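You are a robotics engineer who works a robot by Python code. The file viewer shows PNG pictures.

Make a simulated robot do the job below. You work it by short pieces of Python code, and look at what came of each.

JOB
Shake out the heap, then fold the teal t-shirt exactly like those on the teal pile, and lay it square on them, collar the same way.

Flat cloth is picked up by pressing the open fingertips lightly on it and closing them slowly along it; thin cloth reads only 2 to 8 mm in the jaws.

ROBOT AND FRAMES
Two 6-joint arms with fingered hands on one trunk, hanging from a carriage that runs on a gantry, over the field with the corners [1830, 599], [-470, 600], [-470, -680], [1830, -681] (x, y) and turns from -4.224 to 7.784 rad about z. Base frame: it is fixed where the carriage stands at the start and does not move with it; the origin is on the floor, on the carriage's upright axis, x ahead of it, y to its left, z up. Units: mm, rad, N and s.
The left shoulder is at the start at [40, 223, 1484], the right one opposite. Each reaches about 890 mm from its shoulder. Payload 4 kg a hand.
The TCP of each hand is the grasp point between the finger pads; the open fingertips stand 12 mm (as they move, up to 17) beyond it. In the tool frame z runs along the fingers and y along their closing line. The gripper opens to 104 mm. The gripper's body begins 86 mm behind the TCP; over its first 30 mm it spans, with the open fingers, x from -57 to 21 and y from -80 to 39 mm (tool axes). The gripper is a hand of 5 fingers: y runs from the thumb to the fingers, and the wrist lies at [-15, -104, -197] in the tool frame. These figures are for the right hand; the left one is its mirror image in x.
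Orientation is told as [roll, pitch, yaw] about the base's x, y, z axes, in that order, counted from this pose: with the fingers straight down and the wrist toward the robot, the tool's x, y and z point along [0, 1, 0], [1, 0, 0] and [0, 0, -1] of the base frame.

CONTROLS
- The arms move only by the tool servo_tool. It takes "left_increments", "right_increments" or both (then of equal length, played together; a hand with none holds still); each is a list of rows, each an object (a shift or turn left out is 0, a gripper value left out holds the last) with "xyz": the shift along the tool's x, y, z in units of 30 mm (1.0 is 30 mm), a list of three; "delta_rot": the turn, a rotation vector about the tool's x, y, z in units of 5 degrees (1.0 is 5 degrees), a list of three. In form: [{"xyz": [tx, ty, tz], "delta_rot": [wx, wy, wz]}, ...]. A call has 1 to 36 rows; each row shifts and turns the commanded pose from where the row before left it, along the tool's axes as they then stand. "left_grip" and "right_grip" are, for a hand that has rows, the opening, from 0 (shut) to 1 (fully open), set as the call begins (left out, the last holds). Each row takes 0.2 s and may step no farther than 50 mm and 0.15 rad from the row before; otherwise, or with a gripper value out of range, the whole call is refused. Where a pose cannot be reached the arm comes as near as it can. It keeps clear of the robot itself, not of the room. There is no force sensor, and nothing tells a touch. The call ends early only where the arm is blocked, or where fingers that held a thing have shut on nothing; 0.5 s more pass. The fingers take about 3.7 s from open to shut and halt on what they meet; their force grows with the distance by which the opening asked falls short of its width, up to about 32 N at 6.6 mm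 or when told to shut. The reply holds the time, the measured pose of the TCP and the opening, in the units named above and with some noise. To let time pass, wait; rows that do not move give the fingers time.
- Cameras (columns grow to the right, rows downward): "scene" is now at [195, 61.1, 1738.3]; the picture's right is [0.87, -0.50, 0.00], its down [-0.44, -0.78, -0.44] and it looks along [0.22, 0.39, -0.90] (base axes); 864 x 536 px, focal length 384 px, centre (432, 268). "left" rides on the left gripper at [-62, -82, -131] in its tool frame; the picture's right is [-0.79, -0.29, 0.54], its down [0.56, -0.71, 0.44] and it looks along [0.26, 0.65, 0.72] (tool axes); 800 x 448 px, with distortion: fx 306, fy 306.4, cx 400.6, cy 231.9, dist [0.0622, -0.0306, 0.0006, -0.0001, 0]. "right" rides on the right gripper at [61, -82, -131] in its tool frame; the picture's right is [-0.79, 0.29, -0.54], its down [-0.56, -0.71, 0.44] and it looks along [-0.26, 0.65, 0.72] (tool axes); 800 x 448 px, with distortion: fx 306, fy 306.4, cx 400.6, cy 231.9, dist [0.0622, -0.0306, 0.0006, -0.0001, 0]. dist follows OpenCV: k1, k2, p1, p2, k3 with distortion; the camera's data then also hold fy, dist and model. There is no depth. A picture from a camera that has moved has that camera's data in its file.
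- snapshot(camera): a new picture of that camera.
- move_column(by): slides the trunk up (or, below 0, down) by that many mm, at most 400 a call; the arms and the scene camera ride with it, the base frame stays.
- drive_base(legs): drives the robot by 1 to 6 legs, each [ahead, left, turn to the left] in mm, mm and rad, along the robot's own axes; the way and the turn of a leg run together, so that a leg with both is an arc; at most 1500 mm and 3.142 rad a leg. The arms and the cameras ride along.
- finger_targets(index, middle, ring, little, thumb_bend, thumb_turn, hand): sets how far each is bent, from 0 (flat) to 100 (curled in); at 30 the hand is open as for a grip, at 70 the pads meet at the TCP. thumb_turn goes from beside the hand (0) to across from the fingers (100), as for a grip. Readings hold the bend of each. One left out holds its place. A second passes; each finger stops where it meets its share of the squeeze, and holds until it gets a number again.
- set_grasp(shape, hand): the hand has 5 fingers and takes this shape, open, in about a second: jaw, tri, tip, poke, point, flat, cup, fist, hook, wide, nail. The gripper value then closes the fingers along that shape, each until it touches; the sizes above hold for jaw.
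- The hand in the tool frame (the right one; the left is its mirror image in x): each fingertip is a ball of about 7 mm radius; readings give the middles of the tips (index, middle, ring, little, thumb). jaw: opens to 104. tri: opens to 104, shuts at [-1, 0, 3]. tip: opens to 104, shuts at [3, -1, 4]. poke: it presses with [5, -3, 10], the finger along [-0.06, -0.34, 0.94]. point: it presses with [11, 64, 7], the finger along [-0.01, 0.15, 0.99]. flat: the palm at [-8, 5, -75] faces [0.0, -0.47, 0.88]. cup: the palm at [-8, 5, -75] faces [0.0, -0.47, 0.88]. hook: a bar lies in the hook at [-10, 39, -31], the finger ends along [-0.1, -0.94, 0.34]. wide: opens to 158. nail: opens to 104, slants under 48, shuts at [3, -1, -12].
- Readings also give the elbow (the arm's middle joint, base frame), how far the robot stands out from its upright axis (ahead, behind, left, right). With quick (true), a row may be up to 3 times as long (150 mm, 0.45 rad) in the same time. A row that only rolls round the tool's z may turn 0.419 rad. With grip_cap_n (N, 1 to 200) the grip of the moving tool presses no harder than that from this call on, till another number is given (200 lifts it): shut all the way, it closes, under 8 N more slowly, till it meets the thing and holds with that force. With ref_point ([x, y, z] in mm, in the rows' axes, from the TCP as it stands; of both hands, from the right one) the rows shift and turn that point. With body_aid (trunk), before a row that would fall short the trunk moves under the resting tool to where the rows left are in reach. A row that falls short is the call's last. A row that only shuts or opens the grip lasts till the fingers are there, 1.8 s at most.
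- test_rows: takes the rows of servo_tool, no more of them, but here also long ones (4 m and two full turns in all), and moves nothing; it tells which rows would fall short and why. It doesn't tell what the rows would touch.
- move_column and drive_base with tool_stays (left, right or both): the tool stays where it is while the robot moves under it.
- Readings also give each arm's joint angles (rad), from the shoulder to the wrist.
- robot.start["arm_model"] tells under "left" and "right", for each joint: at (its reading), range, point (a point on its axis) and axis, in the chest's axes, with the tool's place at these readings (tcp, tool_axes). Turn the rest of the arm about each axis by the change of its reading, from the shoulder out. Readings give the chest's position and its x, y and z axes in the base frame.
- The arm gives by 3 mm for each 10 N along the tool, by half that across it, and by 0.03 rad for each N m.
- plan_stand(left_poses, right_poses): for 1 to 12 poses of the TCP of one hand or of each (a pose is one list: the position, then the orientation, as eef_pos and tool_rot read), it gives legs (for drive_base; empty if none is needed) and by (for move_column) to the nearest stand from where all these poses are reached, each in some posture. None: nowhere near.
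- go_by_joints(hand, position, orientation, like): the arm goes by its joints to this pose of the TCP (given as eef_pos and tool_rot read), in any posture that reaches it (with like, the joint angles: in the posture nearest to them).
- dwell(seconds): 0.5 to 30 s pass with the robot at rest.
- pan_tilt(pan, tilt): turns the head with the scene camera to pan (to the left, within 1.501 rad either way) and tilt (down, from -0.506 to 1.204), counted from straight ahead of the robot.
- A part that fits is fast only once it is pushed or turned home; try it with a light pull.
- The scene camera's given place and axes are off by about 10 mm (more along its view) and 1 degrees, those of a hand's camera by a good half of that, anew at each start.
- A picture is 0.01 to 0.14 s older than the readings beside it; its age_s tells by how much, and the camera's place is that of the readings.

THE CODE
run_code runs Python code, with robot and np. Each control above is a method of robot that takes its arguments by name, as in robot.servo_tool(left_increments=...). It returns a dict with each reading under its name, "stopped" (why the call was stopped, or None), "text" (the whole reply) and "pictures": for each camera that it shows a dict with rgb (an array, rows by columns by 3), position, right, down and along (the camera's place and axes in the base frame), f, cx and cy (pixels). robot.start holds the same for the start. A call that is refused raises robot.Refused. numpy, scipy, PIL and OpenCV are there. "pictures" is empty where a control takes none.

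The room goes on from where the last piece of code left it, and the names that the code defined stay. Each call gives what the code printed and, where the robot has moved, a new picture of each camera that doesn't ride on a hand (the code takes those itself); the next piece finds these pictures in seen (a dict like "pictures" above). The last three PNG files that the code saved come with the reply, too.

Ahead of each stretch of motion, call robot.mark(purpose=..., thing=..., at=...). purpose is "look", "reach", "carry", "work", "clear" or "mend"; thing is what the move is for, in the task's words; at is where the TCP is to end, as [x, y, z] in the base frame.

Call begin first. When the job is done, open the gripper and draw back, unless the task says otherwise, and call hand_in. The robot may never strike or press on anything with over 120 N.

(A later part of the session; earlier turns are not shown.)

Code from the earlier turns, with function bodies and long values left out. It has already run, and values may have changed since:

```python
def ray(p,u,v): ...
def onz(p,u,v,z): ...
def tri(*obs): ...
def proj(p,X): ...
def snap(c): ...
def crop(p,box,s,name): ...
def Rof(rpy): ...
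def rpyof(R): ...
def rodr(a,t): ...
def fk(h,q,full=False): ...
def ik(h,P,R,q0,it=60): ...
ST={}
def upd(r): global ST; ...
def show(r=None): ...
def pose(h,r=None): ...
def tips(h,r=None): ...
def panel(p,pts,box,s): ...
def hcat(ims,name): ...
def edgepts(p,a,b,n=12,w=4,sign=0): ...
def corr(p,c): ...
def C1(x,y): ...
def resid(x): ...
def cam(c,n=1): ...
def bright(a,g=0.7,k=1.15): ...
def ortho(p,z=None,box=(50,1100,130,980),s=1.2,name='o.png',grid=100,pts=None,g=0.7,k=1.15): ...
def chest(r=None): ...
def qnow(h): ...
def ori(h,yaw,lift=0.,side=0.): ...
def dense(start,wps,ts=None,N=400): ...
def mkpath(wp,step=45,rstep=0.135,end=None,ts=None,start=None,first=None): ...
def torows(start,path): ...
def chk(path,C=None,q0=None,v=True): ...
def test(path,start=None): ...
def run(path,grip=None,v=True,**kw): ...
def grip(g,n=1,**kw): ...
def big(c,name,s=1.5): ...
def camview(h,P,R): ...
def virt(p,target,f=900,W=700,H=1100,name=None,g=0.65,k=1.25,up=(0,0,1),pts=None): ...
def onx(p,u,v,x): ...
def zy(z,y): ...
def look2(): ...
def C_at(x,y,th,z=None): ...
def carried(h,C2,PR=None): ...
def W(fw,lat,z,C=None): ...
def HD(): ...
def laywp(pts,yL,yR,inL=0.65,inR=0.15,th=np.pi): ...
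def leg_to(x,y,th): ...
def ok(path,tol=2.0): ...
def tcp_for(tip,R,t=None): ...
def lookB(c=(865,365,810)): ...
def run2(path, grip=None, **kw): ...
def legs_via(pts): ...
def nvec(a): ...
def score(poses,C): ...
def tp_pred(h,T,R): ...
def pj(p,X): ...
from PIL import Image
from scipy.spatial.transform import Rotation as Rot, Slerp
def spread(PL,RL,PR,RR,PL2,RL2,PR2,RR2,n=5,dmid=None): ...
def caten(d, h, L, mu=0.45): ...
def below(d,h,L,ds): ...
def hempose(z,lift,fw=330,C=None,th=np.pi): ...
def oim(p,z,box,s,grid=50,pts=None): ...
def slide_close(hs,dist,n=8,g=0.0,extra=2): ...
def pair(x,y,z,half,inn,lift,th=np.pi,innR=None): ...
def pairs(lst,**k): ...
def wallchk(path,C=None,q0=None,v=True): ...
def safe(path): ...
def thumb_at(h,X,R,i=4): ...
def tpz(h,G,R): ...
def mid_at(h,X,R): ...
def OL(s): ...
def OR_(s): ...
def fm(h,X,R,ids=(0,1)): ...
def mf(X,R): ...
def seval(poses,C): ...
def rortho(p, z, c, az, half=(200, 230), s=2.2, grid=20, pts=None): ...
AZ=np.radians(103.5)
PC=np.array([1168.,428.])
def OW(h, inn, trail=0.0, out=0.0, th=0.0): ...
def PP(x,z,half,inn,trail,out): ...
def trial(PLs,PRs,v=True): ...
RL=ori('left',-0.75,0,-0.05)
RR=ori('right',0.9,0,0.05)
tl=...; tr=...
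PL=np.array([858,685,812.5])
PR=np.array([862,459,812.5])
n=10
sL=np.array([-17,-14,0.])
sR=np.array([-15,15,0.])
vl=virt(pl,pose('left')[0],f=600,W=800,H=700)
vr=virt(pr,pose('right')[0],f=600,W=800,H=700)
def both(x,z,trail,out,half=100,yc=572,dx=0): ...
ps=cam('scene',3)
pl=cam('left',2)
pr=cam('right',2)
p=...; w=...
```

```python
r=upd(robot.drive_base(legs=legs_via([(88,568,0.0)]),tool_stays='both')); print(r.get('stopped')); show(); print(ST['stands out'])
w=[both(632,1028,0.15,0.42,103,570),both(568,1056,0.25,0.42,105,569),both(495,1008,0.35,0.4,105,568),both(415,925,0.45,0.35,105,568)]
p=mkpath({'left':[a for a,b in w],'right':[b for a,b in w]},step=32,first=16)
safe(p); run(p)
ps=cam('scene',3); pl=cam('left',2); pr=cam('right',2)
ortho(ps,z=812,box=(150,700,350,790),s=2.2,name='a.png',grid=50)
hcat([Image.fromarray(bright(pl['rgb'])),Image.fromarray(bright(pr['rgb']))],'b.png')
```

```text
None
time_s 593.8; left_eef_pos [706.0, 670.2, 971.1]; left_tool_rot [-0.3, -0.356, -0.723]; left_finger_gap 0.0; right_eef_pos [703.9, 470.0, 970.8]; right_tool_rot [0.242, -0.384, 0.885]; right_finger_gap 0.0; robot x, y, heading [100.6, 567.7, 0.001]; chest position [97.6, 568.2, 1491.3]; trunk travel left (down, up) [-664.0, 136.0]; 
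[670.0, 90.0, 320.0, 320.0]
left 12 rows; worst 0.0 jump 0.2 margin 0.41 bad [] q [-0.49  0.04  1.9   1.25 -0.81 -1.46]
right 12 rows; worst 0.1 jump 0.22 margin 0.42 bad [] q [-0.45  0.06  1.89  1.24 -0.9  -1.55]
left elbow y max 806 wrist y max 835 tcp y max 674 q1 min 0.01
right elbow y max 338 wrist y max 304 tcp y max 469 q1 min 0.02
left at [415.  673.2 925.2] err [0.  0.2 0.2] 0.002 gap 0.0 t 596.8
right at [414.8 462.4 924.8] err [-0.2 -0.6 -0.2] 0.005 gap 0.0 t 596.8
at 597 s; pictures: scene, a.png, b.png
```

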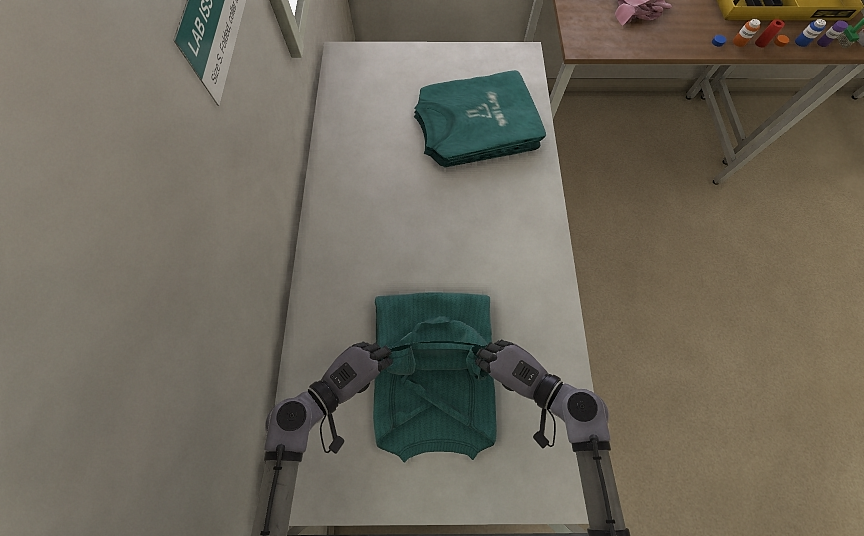

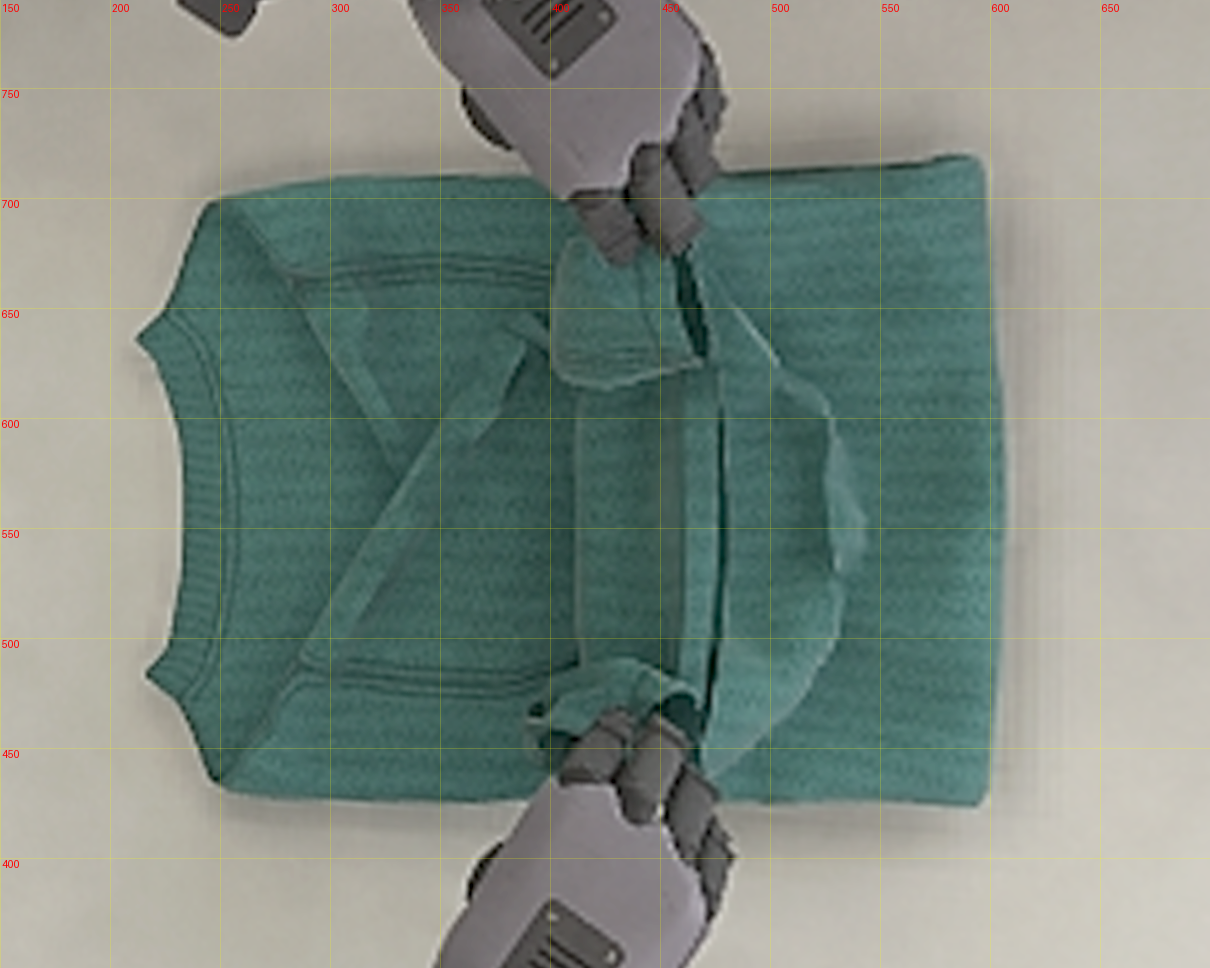

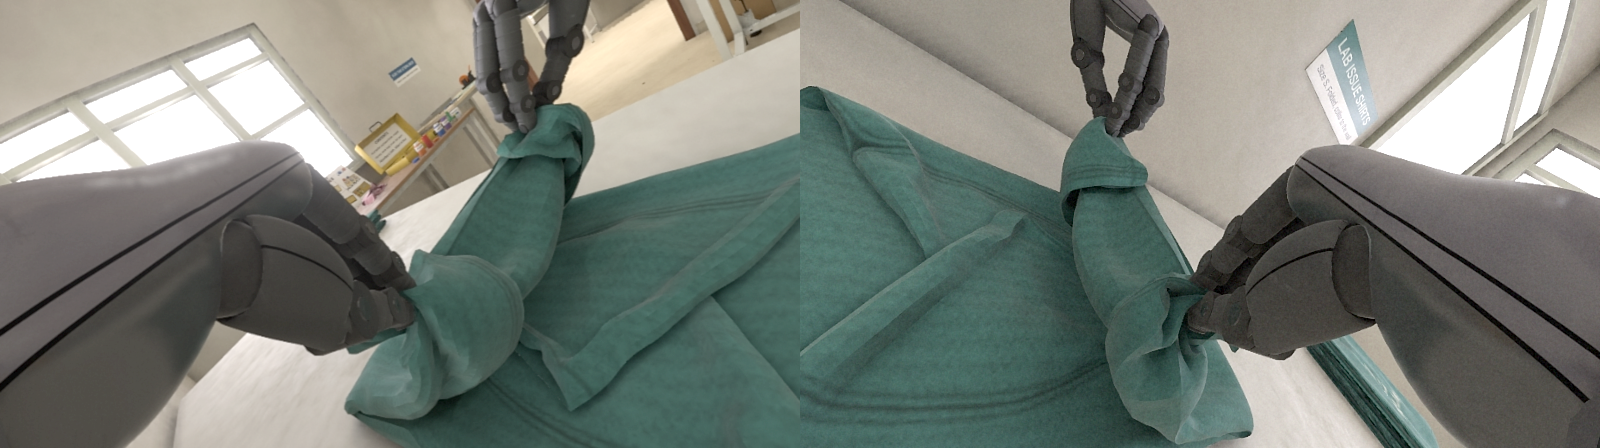

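```python
w=[both(365,882,0.52,0.32,107,568),both(328,852,0.58,0.3,108,568)]
p=mkpath({'left':[a for a,b in w],'right':[b for a,b in w]},step=24,end=12)
safe(p); run(p)
ps=cam('scene',3); pl=cam('left',2); pr=cam('right',2)
ortho(ps,z=814,box=(150,700,350,790),s=2.2,name='a.png',grid=50)
hcat([Image.fromarray(bright(pl['rgb'])),Image.fromarray(bright(pr['rgb']))],'b.png')
print(tips('left').round(0),pl['position'].round(0),pr['position'].round(0))
```

```text
left 6 rows; worst 0.0 jump 0.14 margin 0.45 bad [] q [-0.6   0.11  1.63  1.82 -0.72 -2.2 ]
right 6 rows; worst 0.0 jump 0.13 margin 0.47 bad [] q [-0.58  0.11  1.65  1.69 -0.78 -2.2 ]
left elbow y max 827 wrist y max 823 tcp y max 676 q1 min 0.05
right elbow y max 322 wrist y max 309 tcp y max 462 q1 min 0.07
left at [327.8 676.2 852.1] err [-0.2  0.2  0.1] 0.002 gap 0.0 t 598.6
right at [328.3 461.  852.3] err [0.3 1.  0.3] 0.005 gap 0.0 t 598.6
[[329. 667. 850.]
 [341. 677. 854.]
 [347. 694. 856.]
 [353. 709. 868.]
 [328. 679. 848.]] [179. 728. 901.] [181. 393. 903.]
at 599 s; pictures: scene, a.png, b.png
```

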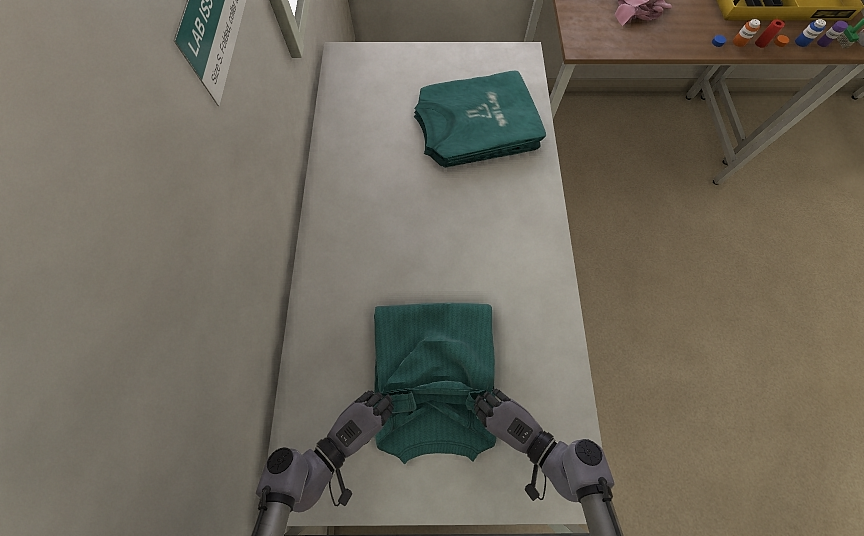

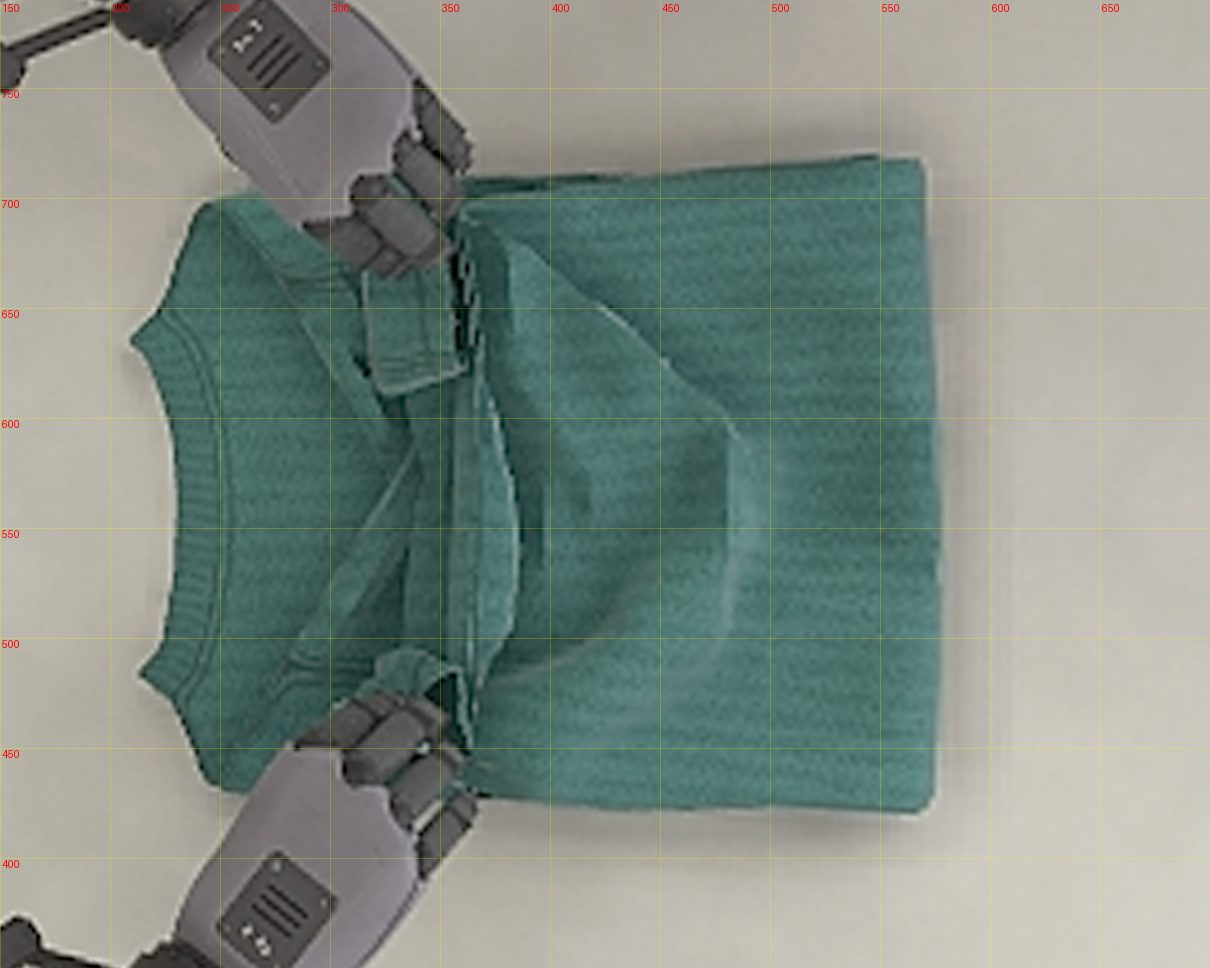

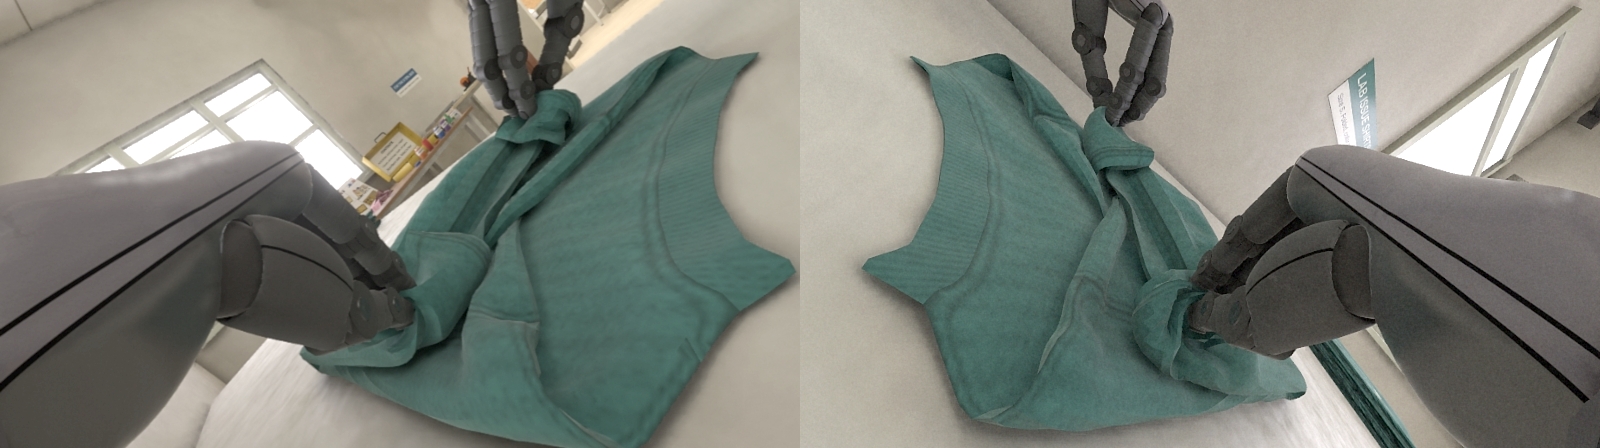

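```python
w=[both(299,846,0.62,0.3,112,568)]
p=mkpath({'left':[a for a,b in w],'right':[b for a,b in w]},step=14)
safe(p); run(p)
robot.mark(purpose='clear',thing='hem of the teal t-shirt',at=[300,700,900])
w=[both(298,847,0.62,0.3,113,568),both(294,852,0.62,0.3,118,568),both(290,864,0.62,0.3,126,568),both(290,885,0.58,0.3,132,568)]
RLp=ori('left',-0.38,-0.1,-0.2); RRp=ori('right',0.38,-0.1,0.2)
w2=[both(330,915,0.45,0.3,132,568)]
p2=mkpath({'left':[w2[0][0],(np.array([450,696,905.]),OW('left',0.45,0.1,0.27)),(np.array([540,694,868.]),RLp)],'right':[w2[0][1],(np.array([450,442,905.]),OW('right',0.45,0.1,0.27)),(np.array([543,446,868.]),RRp)]},step=40,end=20,start={'left':w[-1][0],'right':w[-1][1]})
p={'left':[a for a,b in w]+p2['left'],'right':[b for a,b in w]+p2['right']}
safe(p); run2(p,grip={'left':0.36,'right':0.36})
ps=cam('scene',4); pl=cam('left',3); pr=cam('right',3); tl=tips('left'); tr=tips('right'); print(tl.round(0),tr.round(0))
ortho(ps,z=814,box=(150,700,350,790),s=2.2,name='a.png',grid=50)
hcat([Image.fromarray(bright(pl['rgb'])),Image.fromarray(bright(pr['rgb']))],'b.png')
```

```text
left 3 rows; worst 0.0 jump 0.07 margin 0.52 bad [] q [-0.63  0.13  1.57  2.   -0.75 -2.4 ]
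right 3 rows; worst 0.0 jump 0.06 margin 0.52 bad [] q [-0.62  0.13  1.61  1.85 -0.8  -2.38]
left elbow y max 837 wrist y max 823 tcp y max 680 q1 min 0.12
right elbow y max 306 wrist y max 308 tcp y max 459 q1 min 0.11
left at [299.5 680.4 846.2] err [0.5 0.4 0.2] 0.004 gap 0.0 t 599.7
right at [299.9 455.5 846.6] err [ 0.9 -0.5  0.6] 0.005 gap 0.0 t 599.7
left 13 rows; worst 0.1 jump 0.39 margin 0.23 bad [] q [ 0.03 -0.17  1.43  0.23 -1.03 -0.43]
right 13 rows; worst 0.1 jump 0.38 margin 0.22 bad [] q [ 0.04 -0.18  1.42  0.22 -1.03 -0.43]
left elbow y max 860 wrist y max 843 tcp y max 700 q1 min -0.17
right elbow y max 407 wrist y max 363 tcp y max 455 q1 min -0.18
Traceback (most recent call last):
  File "code229", line 10, in <module>
    safe(p); run2(p,grip={'left':0.36,'right':0.36})
    ~~~~^^^
  File "code141", line 11, in safe
    if w>935: raise RuntimeError('near wall %.0f'%w)
              ^^^^^^^^^^^^^^^^^^^^^^^^^^^^^^^^^^^^^^
RuntimeError: near wall 935
at 600 s; pictures: scene
```

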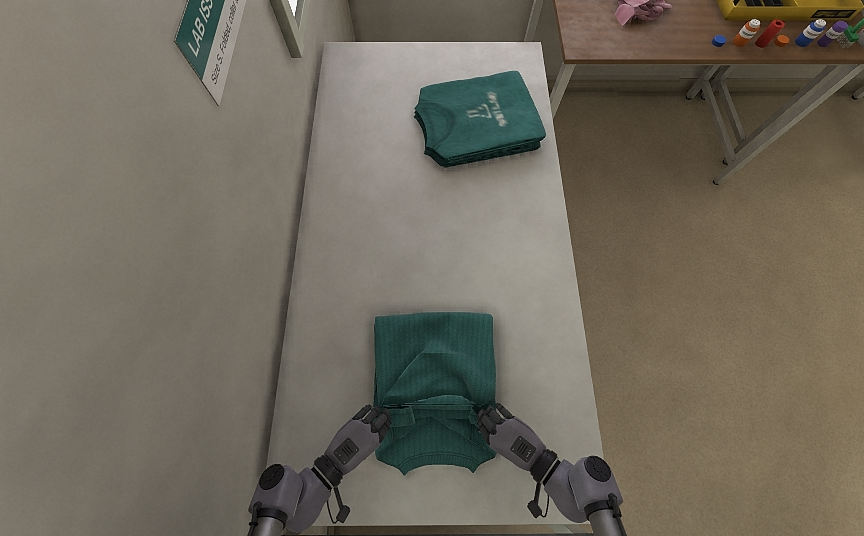

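```python
ps=cam('scene',4)
ortho(ps,z=812,box=(130,680,350,790),s=2.2,name='a.png',grid=50)
RLp=ori('left',-0.45,-0.1,-0.22); RRp=ori('right',0.45,-0.1,0.22)
w=[both(298,847,0.62,0.29,113,568),both(295,853,0.6,0.26,115,568),both(293,866,0.57,0.22,118,568),both(296,888,0.5,0.19,121,568)]
p2=mkpath({'left':[(np.array([350,690,915.]),OW('left',0.65,0.3,0.25)),(np.array([440,692,905.]),OW('left',0.5,0.05,0.3)),(np.array([520,694,868.]),RLp)],'right':[(np.array([350,446,915.]),OW('right',0.7,0.3,0.25)),(np.array([440,444,905.]),OW('right',0.5,0.05,0.3)),(np.array([523,444,868.]),RRp)]},step=40,end=20,start={'left':w[-1][0],'right':w[-1][1]})
p={'left':[a for a,b in w]+p2['left'],'right':[b for a,b in w]+p2['right']}
safe(p)
```

```text
left 12 rows; worst 0.2 jump 0.36 margin 0.25 bad [] q [-0.   -0.16  1.48  0.3  -1.09 -0.51]
right 12 rows; worst 0.1 jump 0.29 margin 0.24 bad [] q [ 0.01 -0.16  1.47  0.29 -1.08 -0.51]
left elbow y max 837 wrist y max 823 tcp y max 694 q1 min -0.16
right elbow y max 401 wrist y max 354 tcp y max 455 q1 min -0.16
at 600 s; pictures: scene, a.png
```

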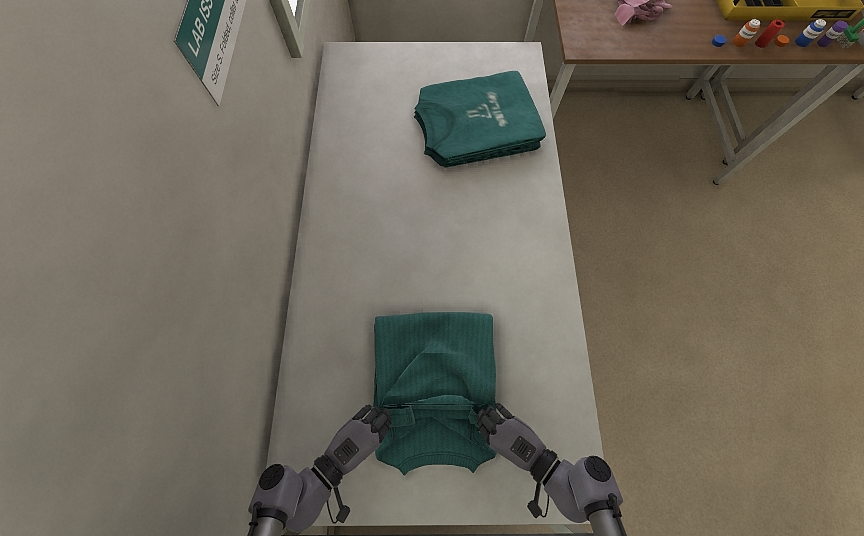

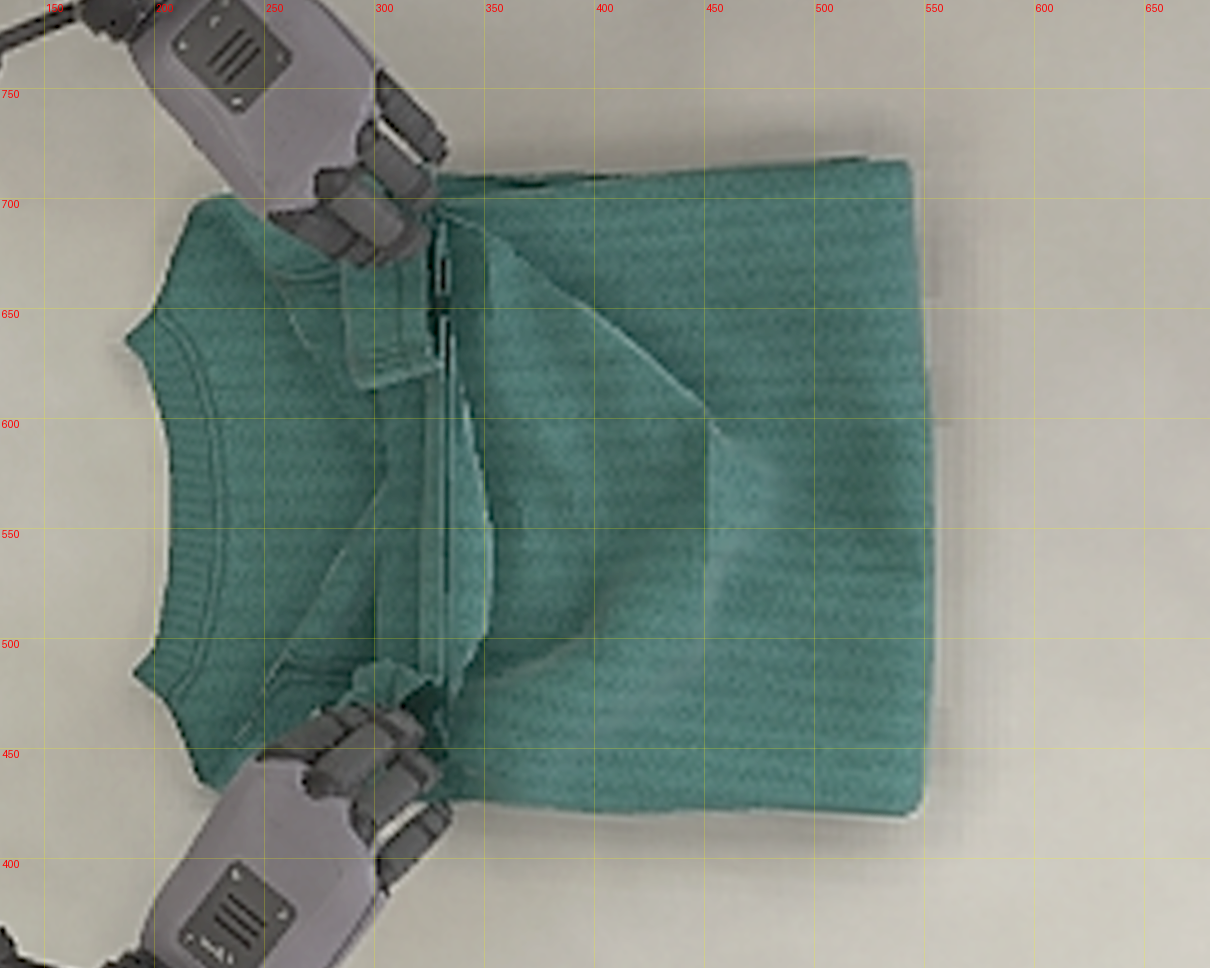

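```python
robot.mark(purpose='work',thing='hem of the teal t-shirt',at=[275,678,848])
w=[both(322,900,0.52,0.27,111,568),both(335,975,0.42,0.28,110,568),both(300,940,0.42,0.24,110,568),both(278,885,0.47,0.2,111,568),both(274,848,0.5,0.18,112,568)]
p=mkpath({'left':[a for a,b in w],'right':[b for a,b in w]},step=28,end=12)
safe(p); run(p)
ps=cam('scene',4)
ortho(ps,z=812,box=(130,680,350,790),s=2.2,name='a.png',grid=50)
```

```text
left 11 rows; worst 0.1 jump 0.26 margin 0.29 bad [] q [-0.75  0.04  1.75  1.65 -0.6  -2.14]
right 11 rows; worst 0.1 jump 0.24 margin 0.29 bad [] q [-0.73  0.04  1.78  1.51 -0.68 -2.12]
left elbow y max 830 wrist y max 821 tcp y max 680 q1 min -0.02
right elbow y max 342 wrist y max 325 tcp y max 458 q1 min 0.01
left at [273.8 678.9 847.7] err [-0.2 -1.1 -0.3] 0.003 gap 0.0 t 602.5
right at [273.3 455.6 847.6] err [-0.7 -0.4 -0.4] 0.007 gap 0.0 t 602.5
at 603 s; pictures: scene, a.png
```

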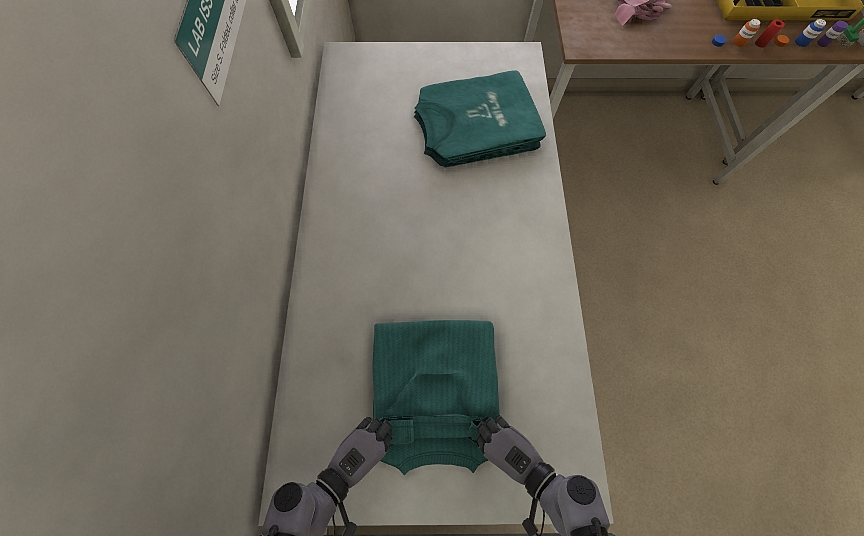

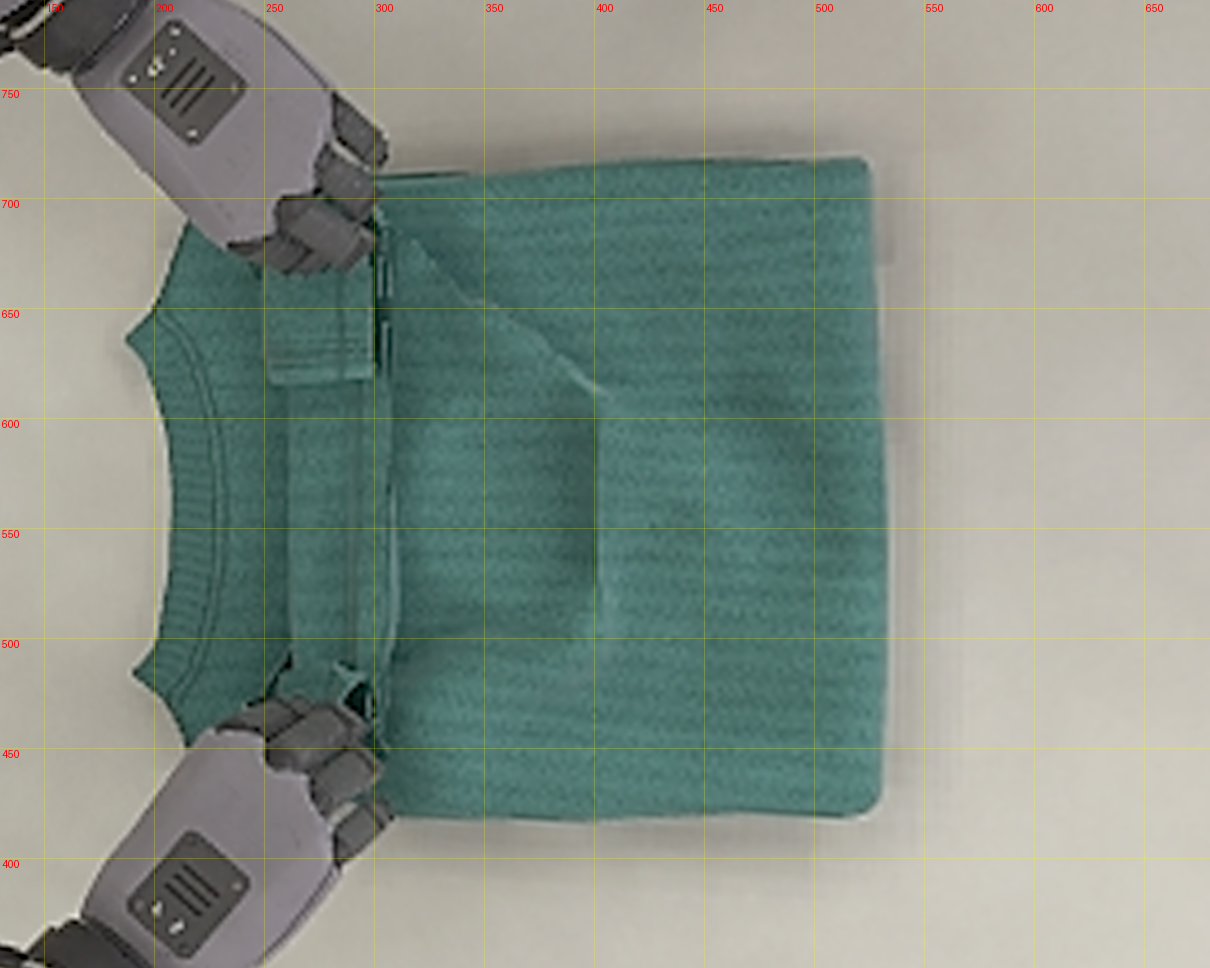

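```python
robot.mark(purpose='reach',thing='fold end of the teal t-shirt',at=[516,693,817])
RLp=ori('left',-0.48,-0.1,-0.22); RRp=ori('right',0.48,-0.1,0.22)
w=[both(273,848,0.5,0.18,112,568),both(270,853,0.5,0.18,115,568),both(268,866,0.48,0.17,118,568),both(272,888,0.45,0.17,121,568)]
p2=mkpath({'left':[(np.array([335,690,915.]),OW('left',0.65,0.3,0.25)),(np.array([430,692,905.]),OW('left',0.52,0.05,0.3)),(np.array([515,693,866.]),RLp)],'right':[(np.array([335,446,915.]),OW('right',0.7,0.3,0.25)),(np.array([430,444,905.]),OW('right',0.52,0.05,0.3)),(np.array([519,445,866.]),RRp)]},step=40,end=20,start={'left':w[-1][0],'right':w[-1][1]})
p={'left':[a for a,b in w]+p2['left'],'right':[b for a,b in w]+p2['right']}
safe(p); run2(p,grip={'left':0.36,'right':0.36})
ps=cam('scene',4); pl=cam('left',3); pr=cam('right',3); tl=tips('left'); tr=tips('right'); print(tl.round(0),tr.round(0))
ortho(ps,z=812,box=(130,680,350,790),s=2.2,name='a.png',grid=50)
hcat([Image.fromarray(bright(pl['rgb'])),Image.fromarray(bright(pr['rgb']))],'b.png')
```

```text
left 12 rows; worst 0.1 jump 0.3 margin 0.25 bad [] q [-0.01 -0.15  1.49  0.31 -1.1  -0.54]
right 12 rows; worst 0.1 jump 0.27 margin 0.24 bad [] q [ 0.01 -0.16  1.47  0.31 -1.09 -0.54]
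left elbow y max 810 wrist y max 812 tcp y max 693 q1 min -0.15
right elbow y max 400 wrist y max 353 tcp y max 456 q1 min -0.16
left at [514.6 694.2 865.6] err [-0.4  1.2 -0.4] 0.005 gap 37.8 t 605.6
right at [518.4 445.7 864.9] err [-0.6  0.7 -1.1] 0.013 gap 37.2 t 605.6
[[533. 674. 861.]
 [541. 690. 857.]
 [550. 705. 857.]
 [562. 726. 864.]
 [491. 707. 865.]] [[536. 465. 860.]
 [544. 450. 856.]
 [553. 435. 856.]
 [565. 415. 862.]
 [495. 433. 865.]]
at 606 s; pictures: scene, a.png, b.png
```

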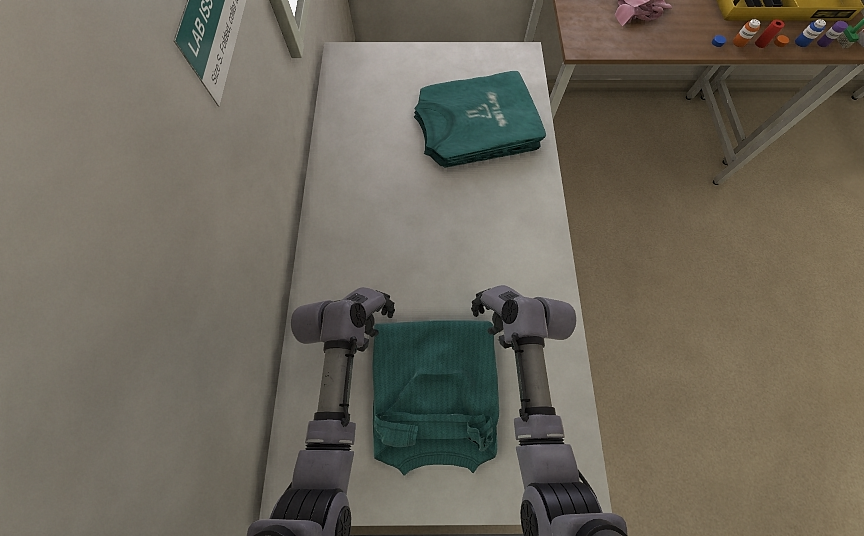

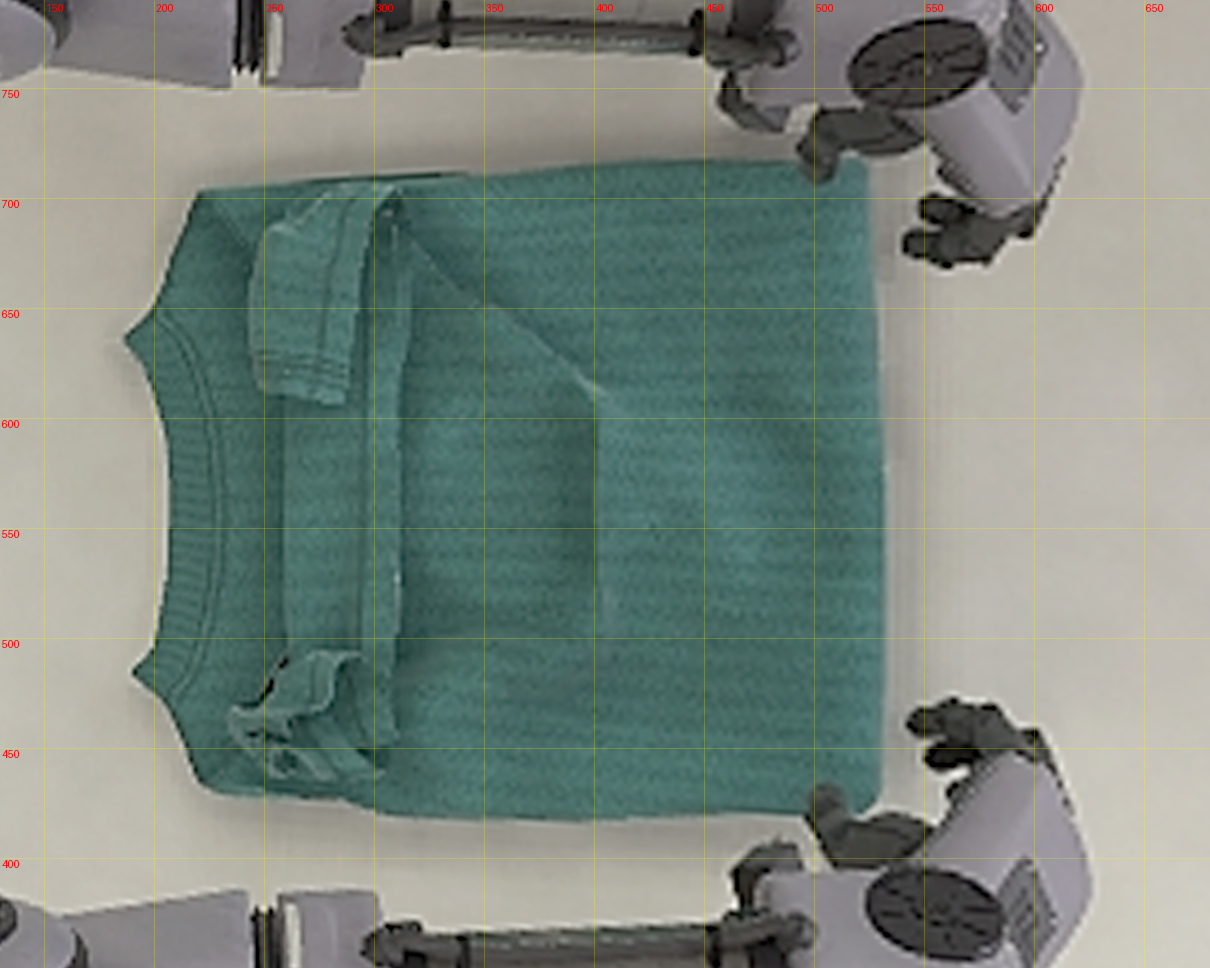

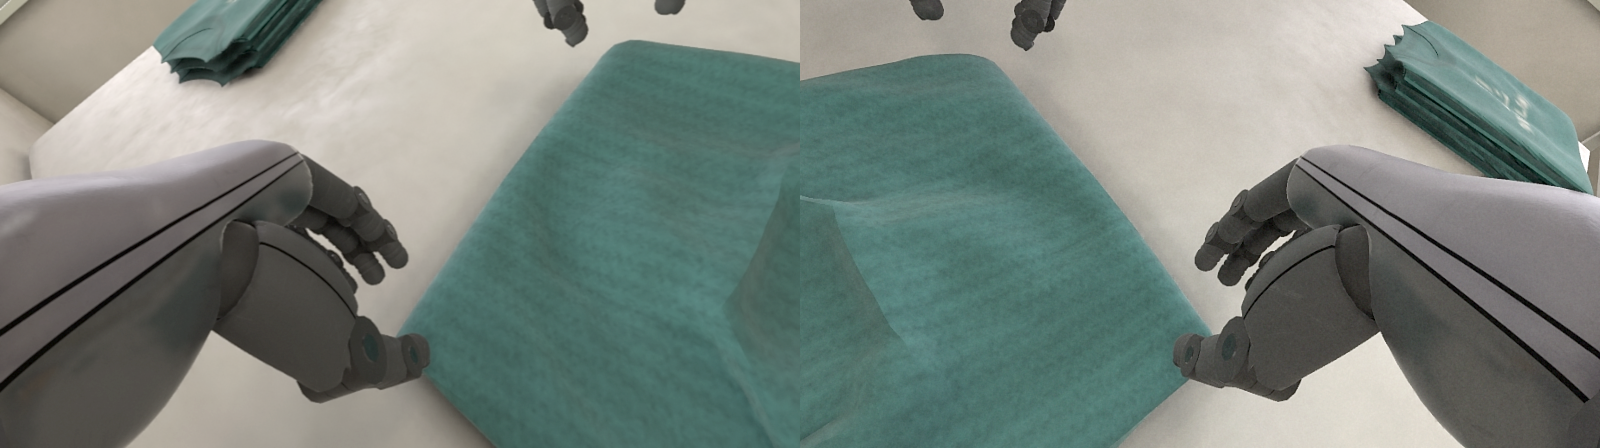

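```python
U=np.array([np.cos(AZ),np.sin(AZ),0]); LV=np.array([-np.sin(AZ),np.cos(AZ),0]); PC3=np.array([PC[0],PC[1],0.])
RLp=ori('left',-0.48,-0.05,-0.2); RRp=ori('right',0.48,-0.05,0.2)
def RT(h,trail,out,th):
    return Rot.from_euler('z',th).as_matrix()@Rot.from_euler('y',-trail).as_matrix()@Rot.from_euler('x',-(1 if h=='left' else -1)*out).as_matrix()@(RLp if h=='left' else RRp)
def onpile(u,z,trail,out,half=134,lat=0.,skew=0.):
    c=PC3+U*u+LV*lat+np.array([0,0,z])
    return (c+LV*half+U*skew,RT('left',trail,out,AZ)),(c-LV*half-U*skew,RT('right',trail,out,AZ))
def mk2(w,**k): return mkpath({'left':[a for a,b in w],'right':[b for a,b in w]},**k)
for cz in [1420,1491]:
  for fwend in [260,330]:
    for tr_ in [0.75]:
        B=PC3+U*(-160-fwend); C=C_at(B[0],B[1],AZ,cz)
        s=onpile(0,1230,0.6,0.12)
        w=[onpile(190,1215,0.6,0.12),onpile(60,1085,0.65,0.12),onpile(-129,894,tr_,0.15),onpile(-160,868,tr_,0.15),onpile(-215,900,tr_,0.15)]
        p=mk2(w,start={'left':s[0],'right':s[1]},step=35)
        q0={h:ik(h,C[1].T@(a[0]-C[0]),C[1].T@a[1],np.array([0.5,0.1,1.8,0.4,-1.2,-0.5]))[0] for h,a in zip(['left','right'],s)}
        q=q0['left']; Q=[]
        for P_,R_ in p['left']:
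            q,e=ik('left',C[1].T@(P_-C[0]),C[1].T@R_,q); Q.append(np.r_[q,e])
        Q=np.array(Q); print(cz,fwend,tr_,B.round(0),'q0',q0['left'].round(2),'\n min',Q.min(0).round(2),'\n max',Q.max(0).round(2),'jump',np.abs(np.diff(Q[:,:6],axis=0)).max().round(2))
```

```text
1420 260 0.75 [1266.   20.    0.] q0 [ 0.14 -0.35  2.51  0.32 -1.82 -0.47] 
 min [-0.92 -0.28  1.98  0.35 -1.75 -1.99  0.  ] 
 max [ 0.45  0.2   2.51  1.9  -0.45 -0.37 20.47] jump 0.23
1420 330 0.75 [1282.  -48.    0.] q0 [ 0.27 -0.22  2.45  0.37 -1.68 -0.39] 
 min [-0.75 -0.18  1.75  0.39 -1.62 -1.67  0.  ] 
 max [ 0.6   0.1   2.33  1.54 -0.5  -0.37  0.09] jump 0.18
1491 260 0.75 [1266.   20.    0.] q0 [-0.09 -0.27  2.51  0.41 -1.52 -0.55] 
 min [-0.77 -0.23  1.64  0.41 -1.48 -2.3   0.  ] 
 max [ 0.31  0.19  2.48  2.17 -0.52 -0.47  0.19] jump 0.25
1491 330 0.75 [1282.  -48.    0.] q0 [ 0.09 -0.19  2.37  0.42 -1.44 -0.48] 
 min [-0.63 -0.16  1.59  0.43 -1.4  -2.06  0.  ] 
 max [ 0.49  0.14  2.26  1.92 -0.53 -0.46  0.15] jump 0.22
at 606 s; pictures: none, as the robot has not moved
```

```python
PL=np.array([515,690.5,816.3]); PR=np.array([520,446,816.3])
p=mkpath({'left':[(PL,RLp)],'right':[(PR,RRp)]},end=8)
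safe(p); run(p); print(tips('left').round(1),tips('right').round(1))
n=8; sL=np.array([-16,5,0.]); sR=np.array([-16,-5,0.])
p={'left':[(PL+sL*min(1,(i+1)/n),RLp) for i in range(n+2)],'right':[(PR+sR*min(1,(i+1)/n),RRp) for i in range(n+2)]}
ok(p); run(p,grip={'left':0.0,'right':0.0})
pl=cam('left',2); pr=cam('right',2); ps=cam('scene',3)
vl=virt(pl,pose('left')[0],f=600,W=800,H=700); vr=virt(pr,pose('right')[0],f=600,W=800,H=700)
hcat([vl['im'],vr['im']],'a.png'); print(ST['left_bend'],ST['right_bend'])
ortho(ps,z=812,box=(130,680,350,790),s=2.0,name='b.png',grid=50)
```

```text
left 3 rows; worst 0.0 jump 0.1 margin 0.26 bad [] q [ 0.01 -0.14  1.29  0.38 -0.89 -0.63]
right 3 rows; worst 0.0 jump 0.11 margin 0.25 bad [] q [ 0.03 -0.14  1.27  0.38 -0.88 -0.63]
left elbow y max 744 wrist y max 785 tcp y max 692 q1 min -0.14
right elbow y max 396 wrist y max 354 tcp y max 446 q1 min -0.15
left at [515.7 690.  817. ] err [ 0.7 -0.5  0.7] 0.003 gap 37.8 t 606.6
right at [520.9 445.7 817.5] err [ 0.9 -0.3  1.2] 0.003 gap 37.5 t 606.6
[[534.6 670.3 813.2]
 [542.7 686.1 810.2]
 [551.6 701.8 810.2]
 [562.8 722.  817.7]
 [491.6 702.  815.4]] [[539.3 464.9 814. ]
 [547.  449.4 810.3]
 [556.2 434.  810.8]
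 [567.3 413.6 817.7]
 [496.8 433.2 815.6]]
left at [500.8 694.5 817.8] err [ 1.8 -1.   1.5] 0.006 gap 0.0 t 609.1
right at [505.1 442.1 817. ] err [1.1 1.1 0.7] 0.011 gap 0.0 t 609.1
[68.0, 70.0, 71.0, 72.0, 69.0, 100.0] [69.0, 70.0, 71.0, 72.0, 66.0, 100.0]
at 609 s; pictures: scene, a.png, b.png
```

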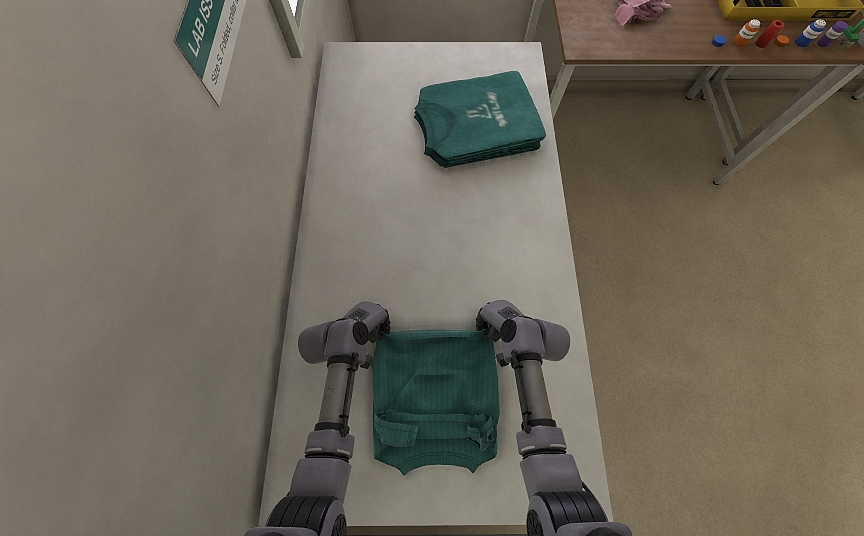

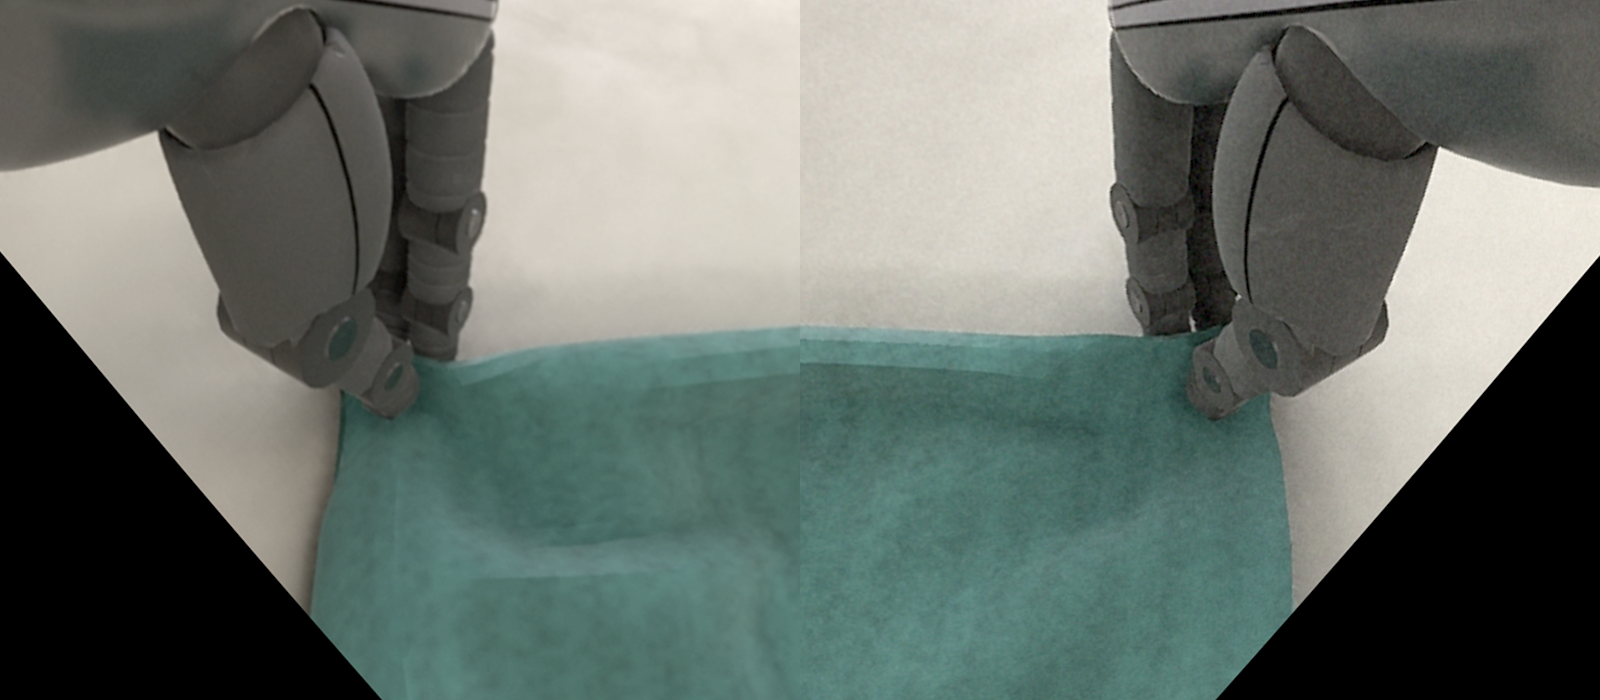

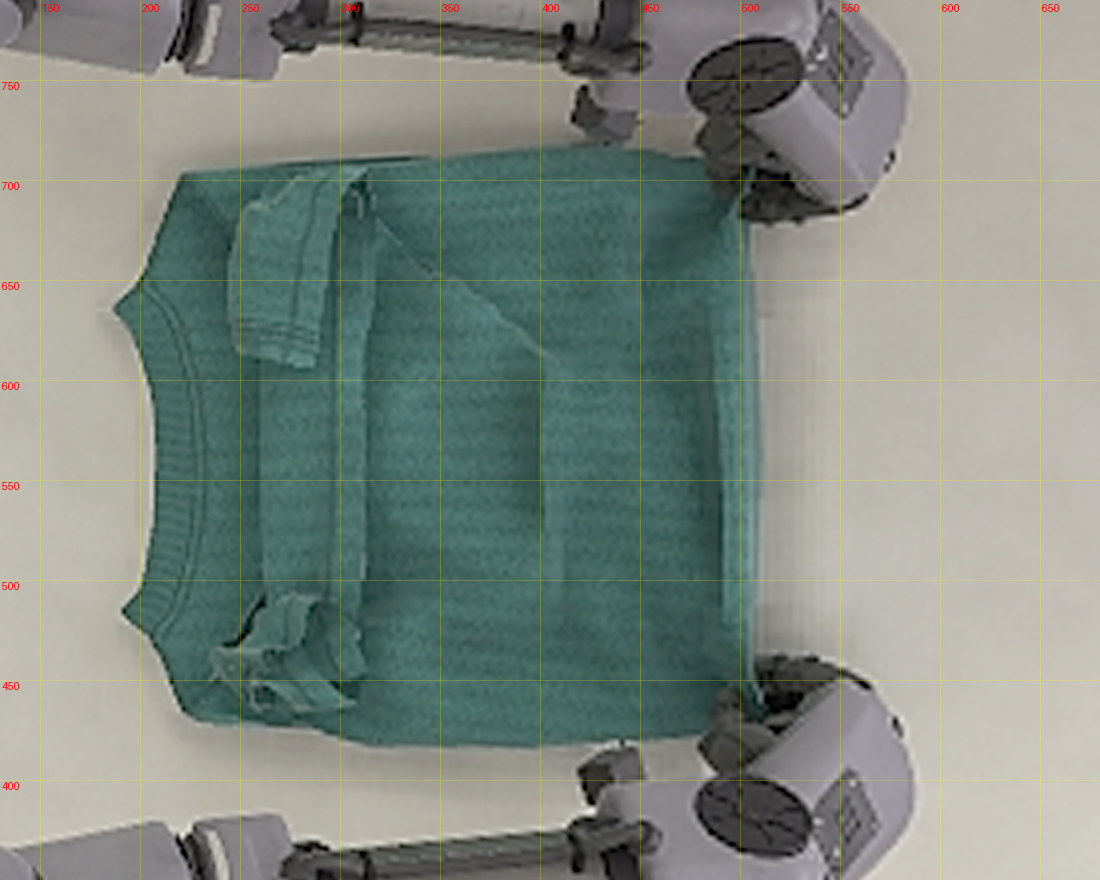

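```python
robot.mark(purpose='carry',thing='folded teal t-shirt',at=[1074,240,868])
HALF=126.5
def ontable(x,z,trail,out,dx=2.): return (np.array([x-dx,568+HALF,z]),RT('left',trail,out,0.)),(np.array([x+dx,568-HALF,z]),RT('right',trail,out,0.))
p=mk2([ontable(498,850,0.05,0.05),ontable(495,930,0.15,0.14,1),ontable(505,1000,0.28,0.2,0)],step=32,first=10)
safe(p); run(p)
pl=cam('left',2); pr=cam('right',2); ps=cam('scene',3)
hcat([Image.fromarray(bright(pl['rgb'])),Image.fromarray(bright(pr['rgb']))],'a.png')
virt(ps,(420,568,880),f=1300,W=900,H=800,name='b.png',up=(1,0,0)); print(ST['left_bend'],ST['right_bend'])
```

```text
left 7 rows; worst 0.0 jump 0.12 margin 0.27 bad [] q [-0.24 -0.07  2.04  0.63 -1.11 -0.59]
right 7 rows; worst 0.0 jump 0.13 margin 0.27 bad [] q [-0.24 -0.07  2.03  0.63 -1.11 -0.59]
left elbow y max 769 wrist y max 824 tcp y max 694 q1 min -0.13
right elbow y max 390 wrist y max 346 tcp y max 442 q1 min -0.13
left at [503.  695.1 998.1] err [-2.   0.6 -1.9] 0.005 gap 0.0 t 611.2
right at [503.7 441.7 998.6] err [-1.3  0.2 -1.4] 0.006 gap 0.0 t 611.2
[66.0, 69.0, 72.0, 72.0, 69.0, 100.0] [67.0, 70.0, 71.0, 72.0, 68.0, 100.0]
at 612 s; pictures: scene, a.png, b.png
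```

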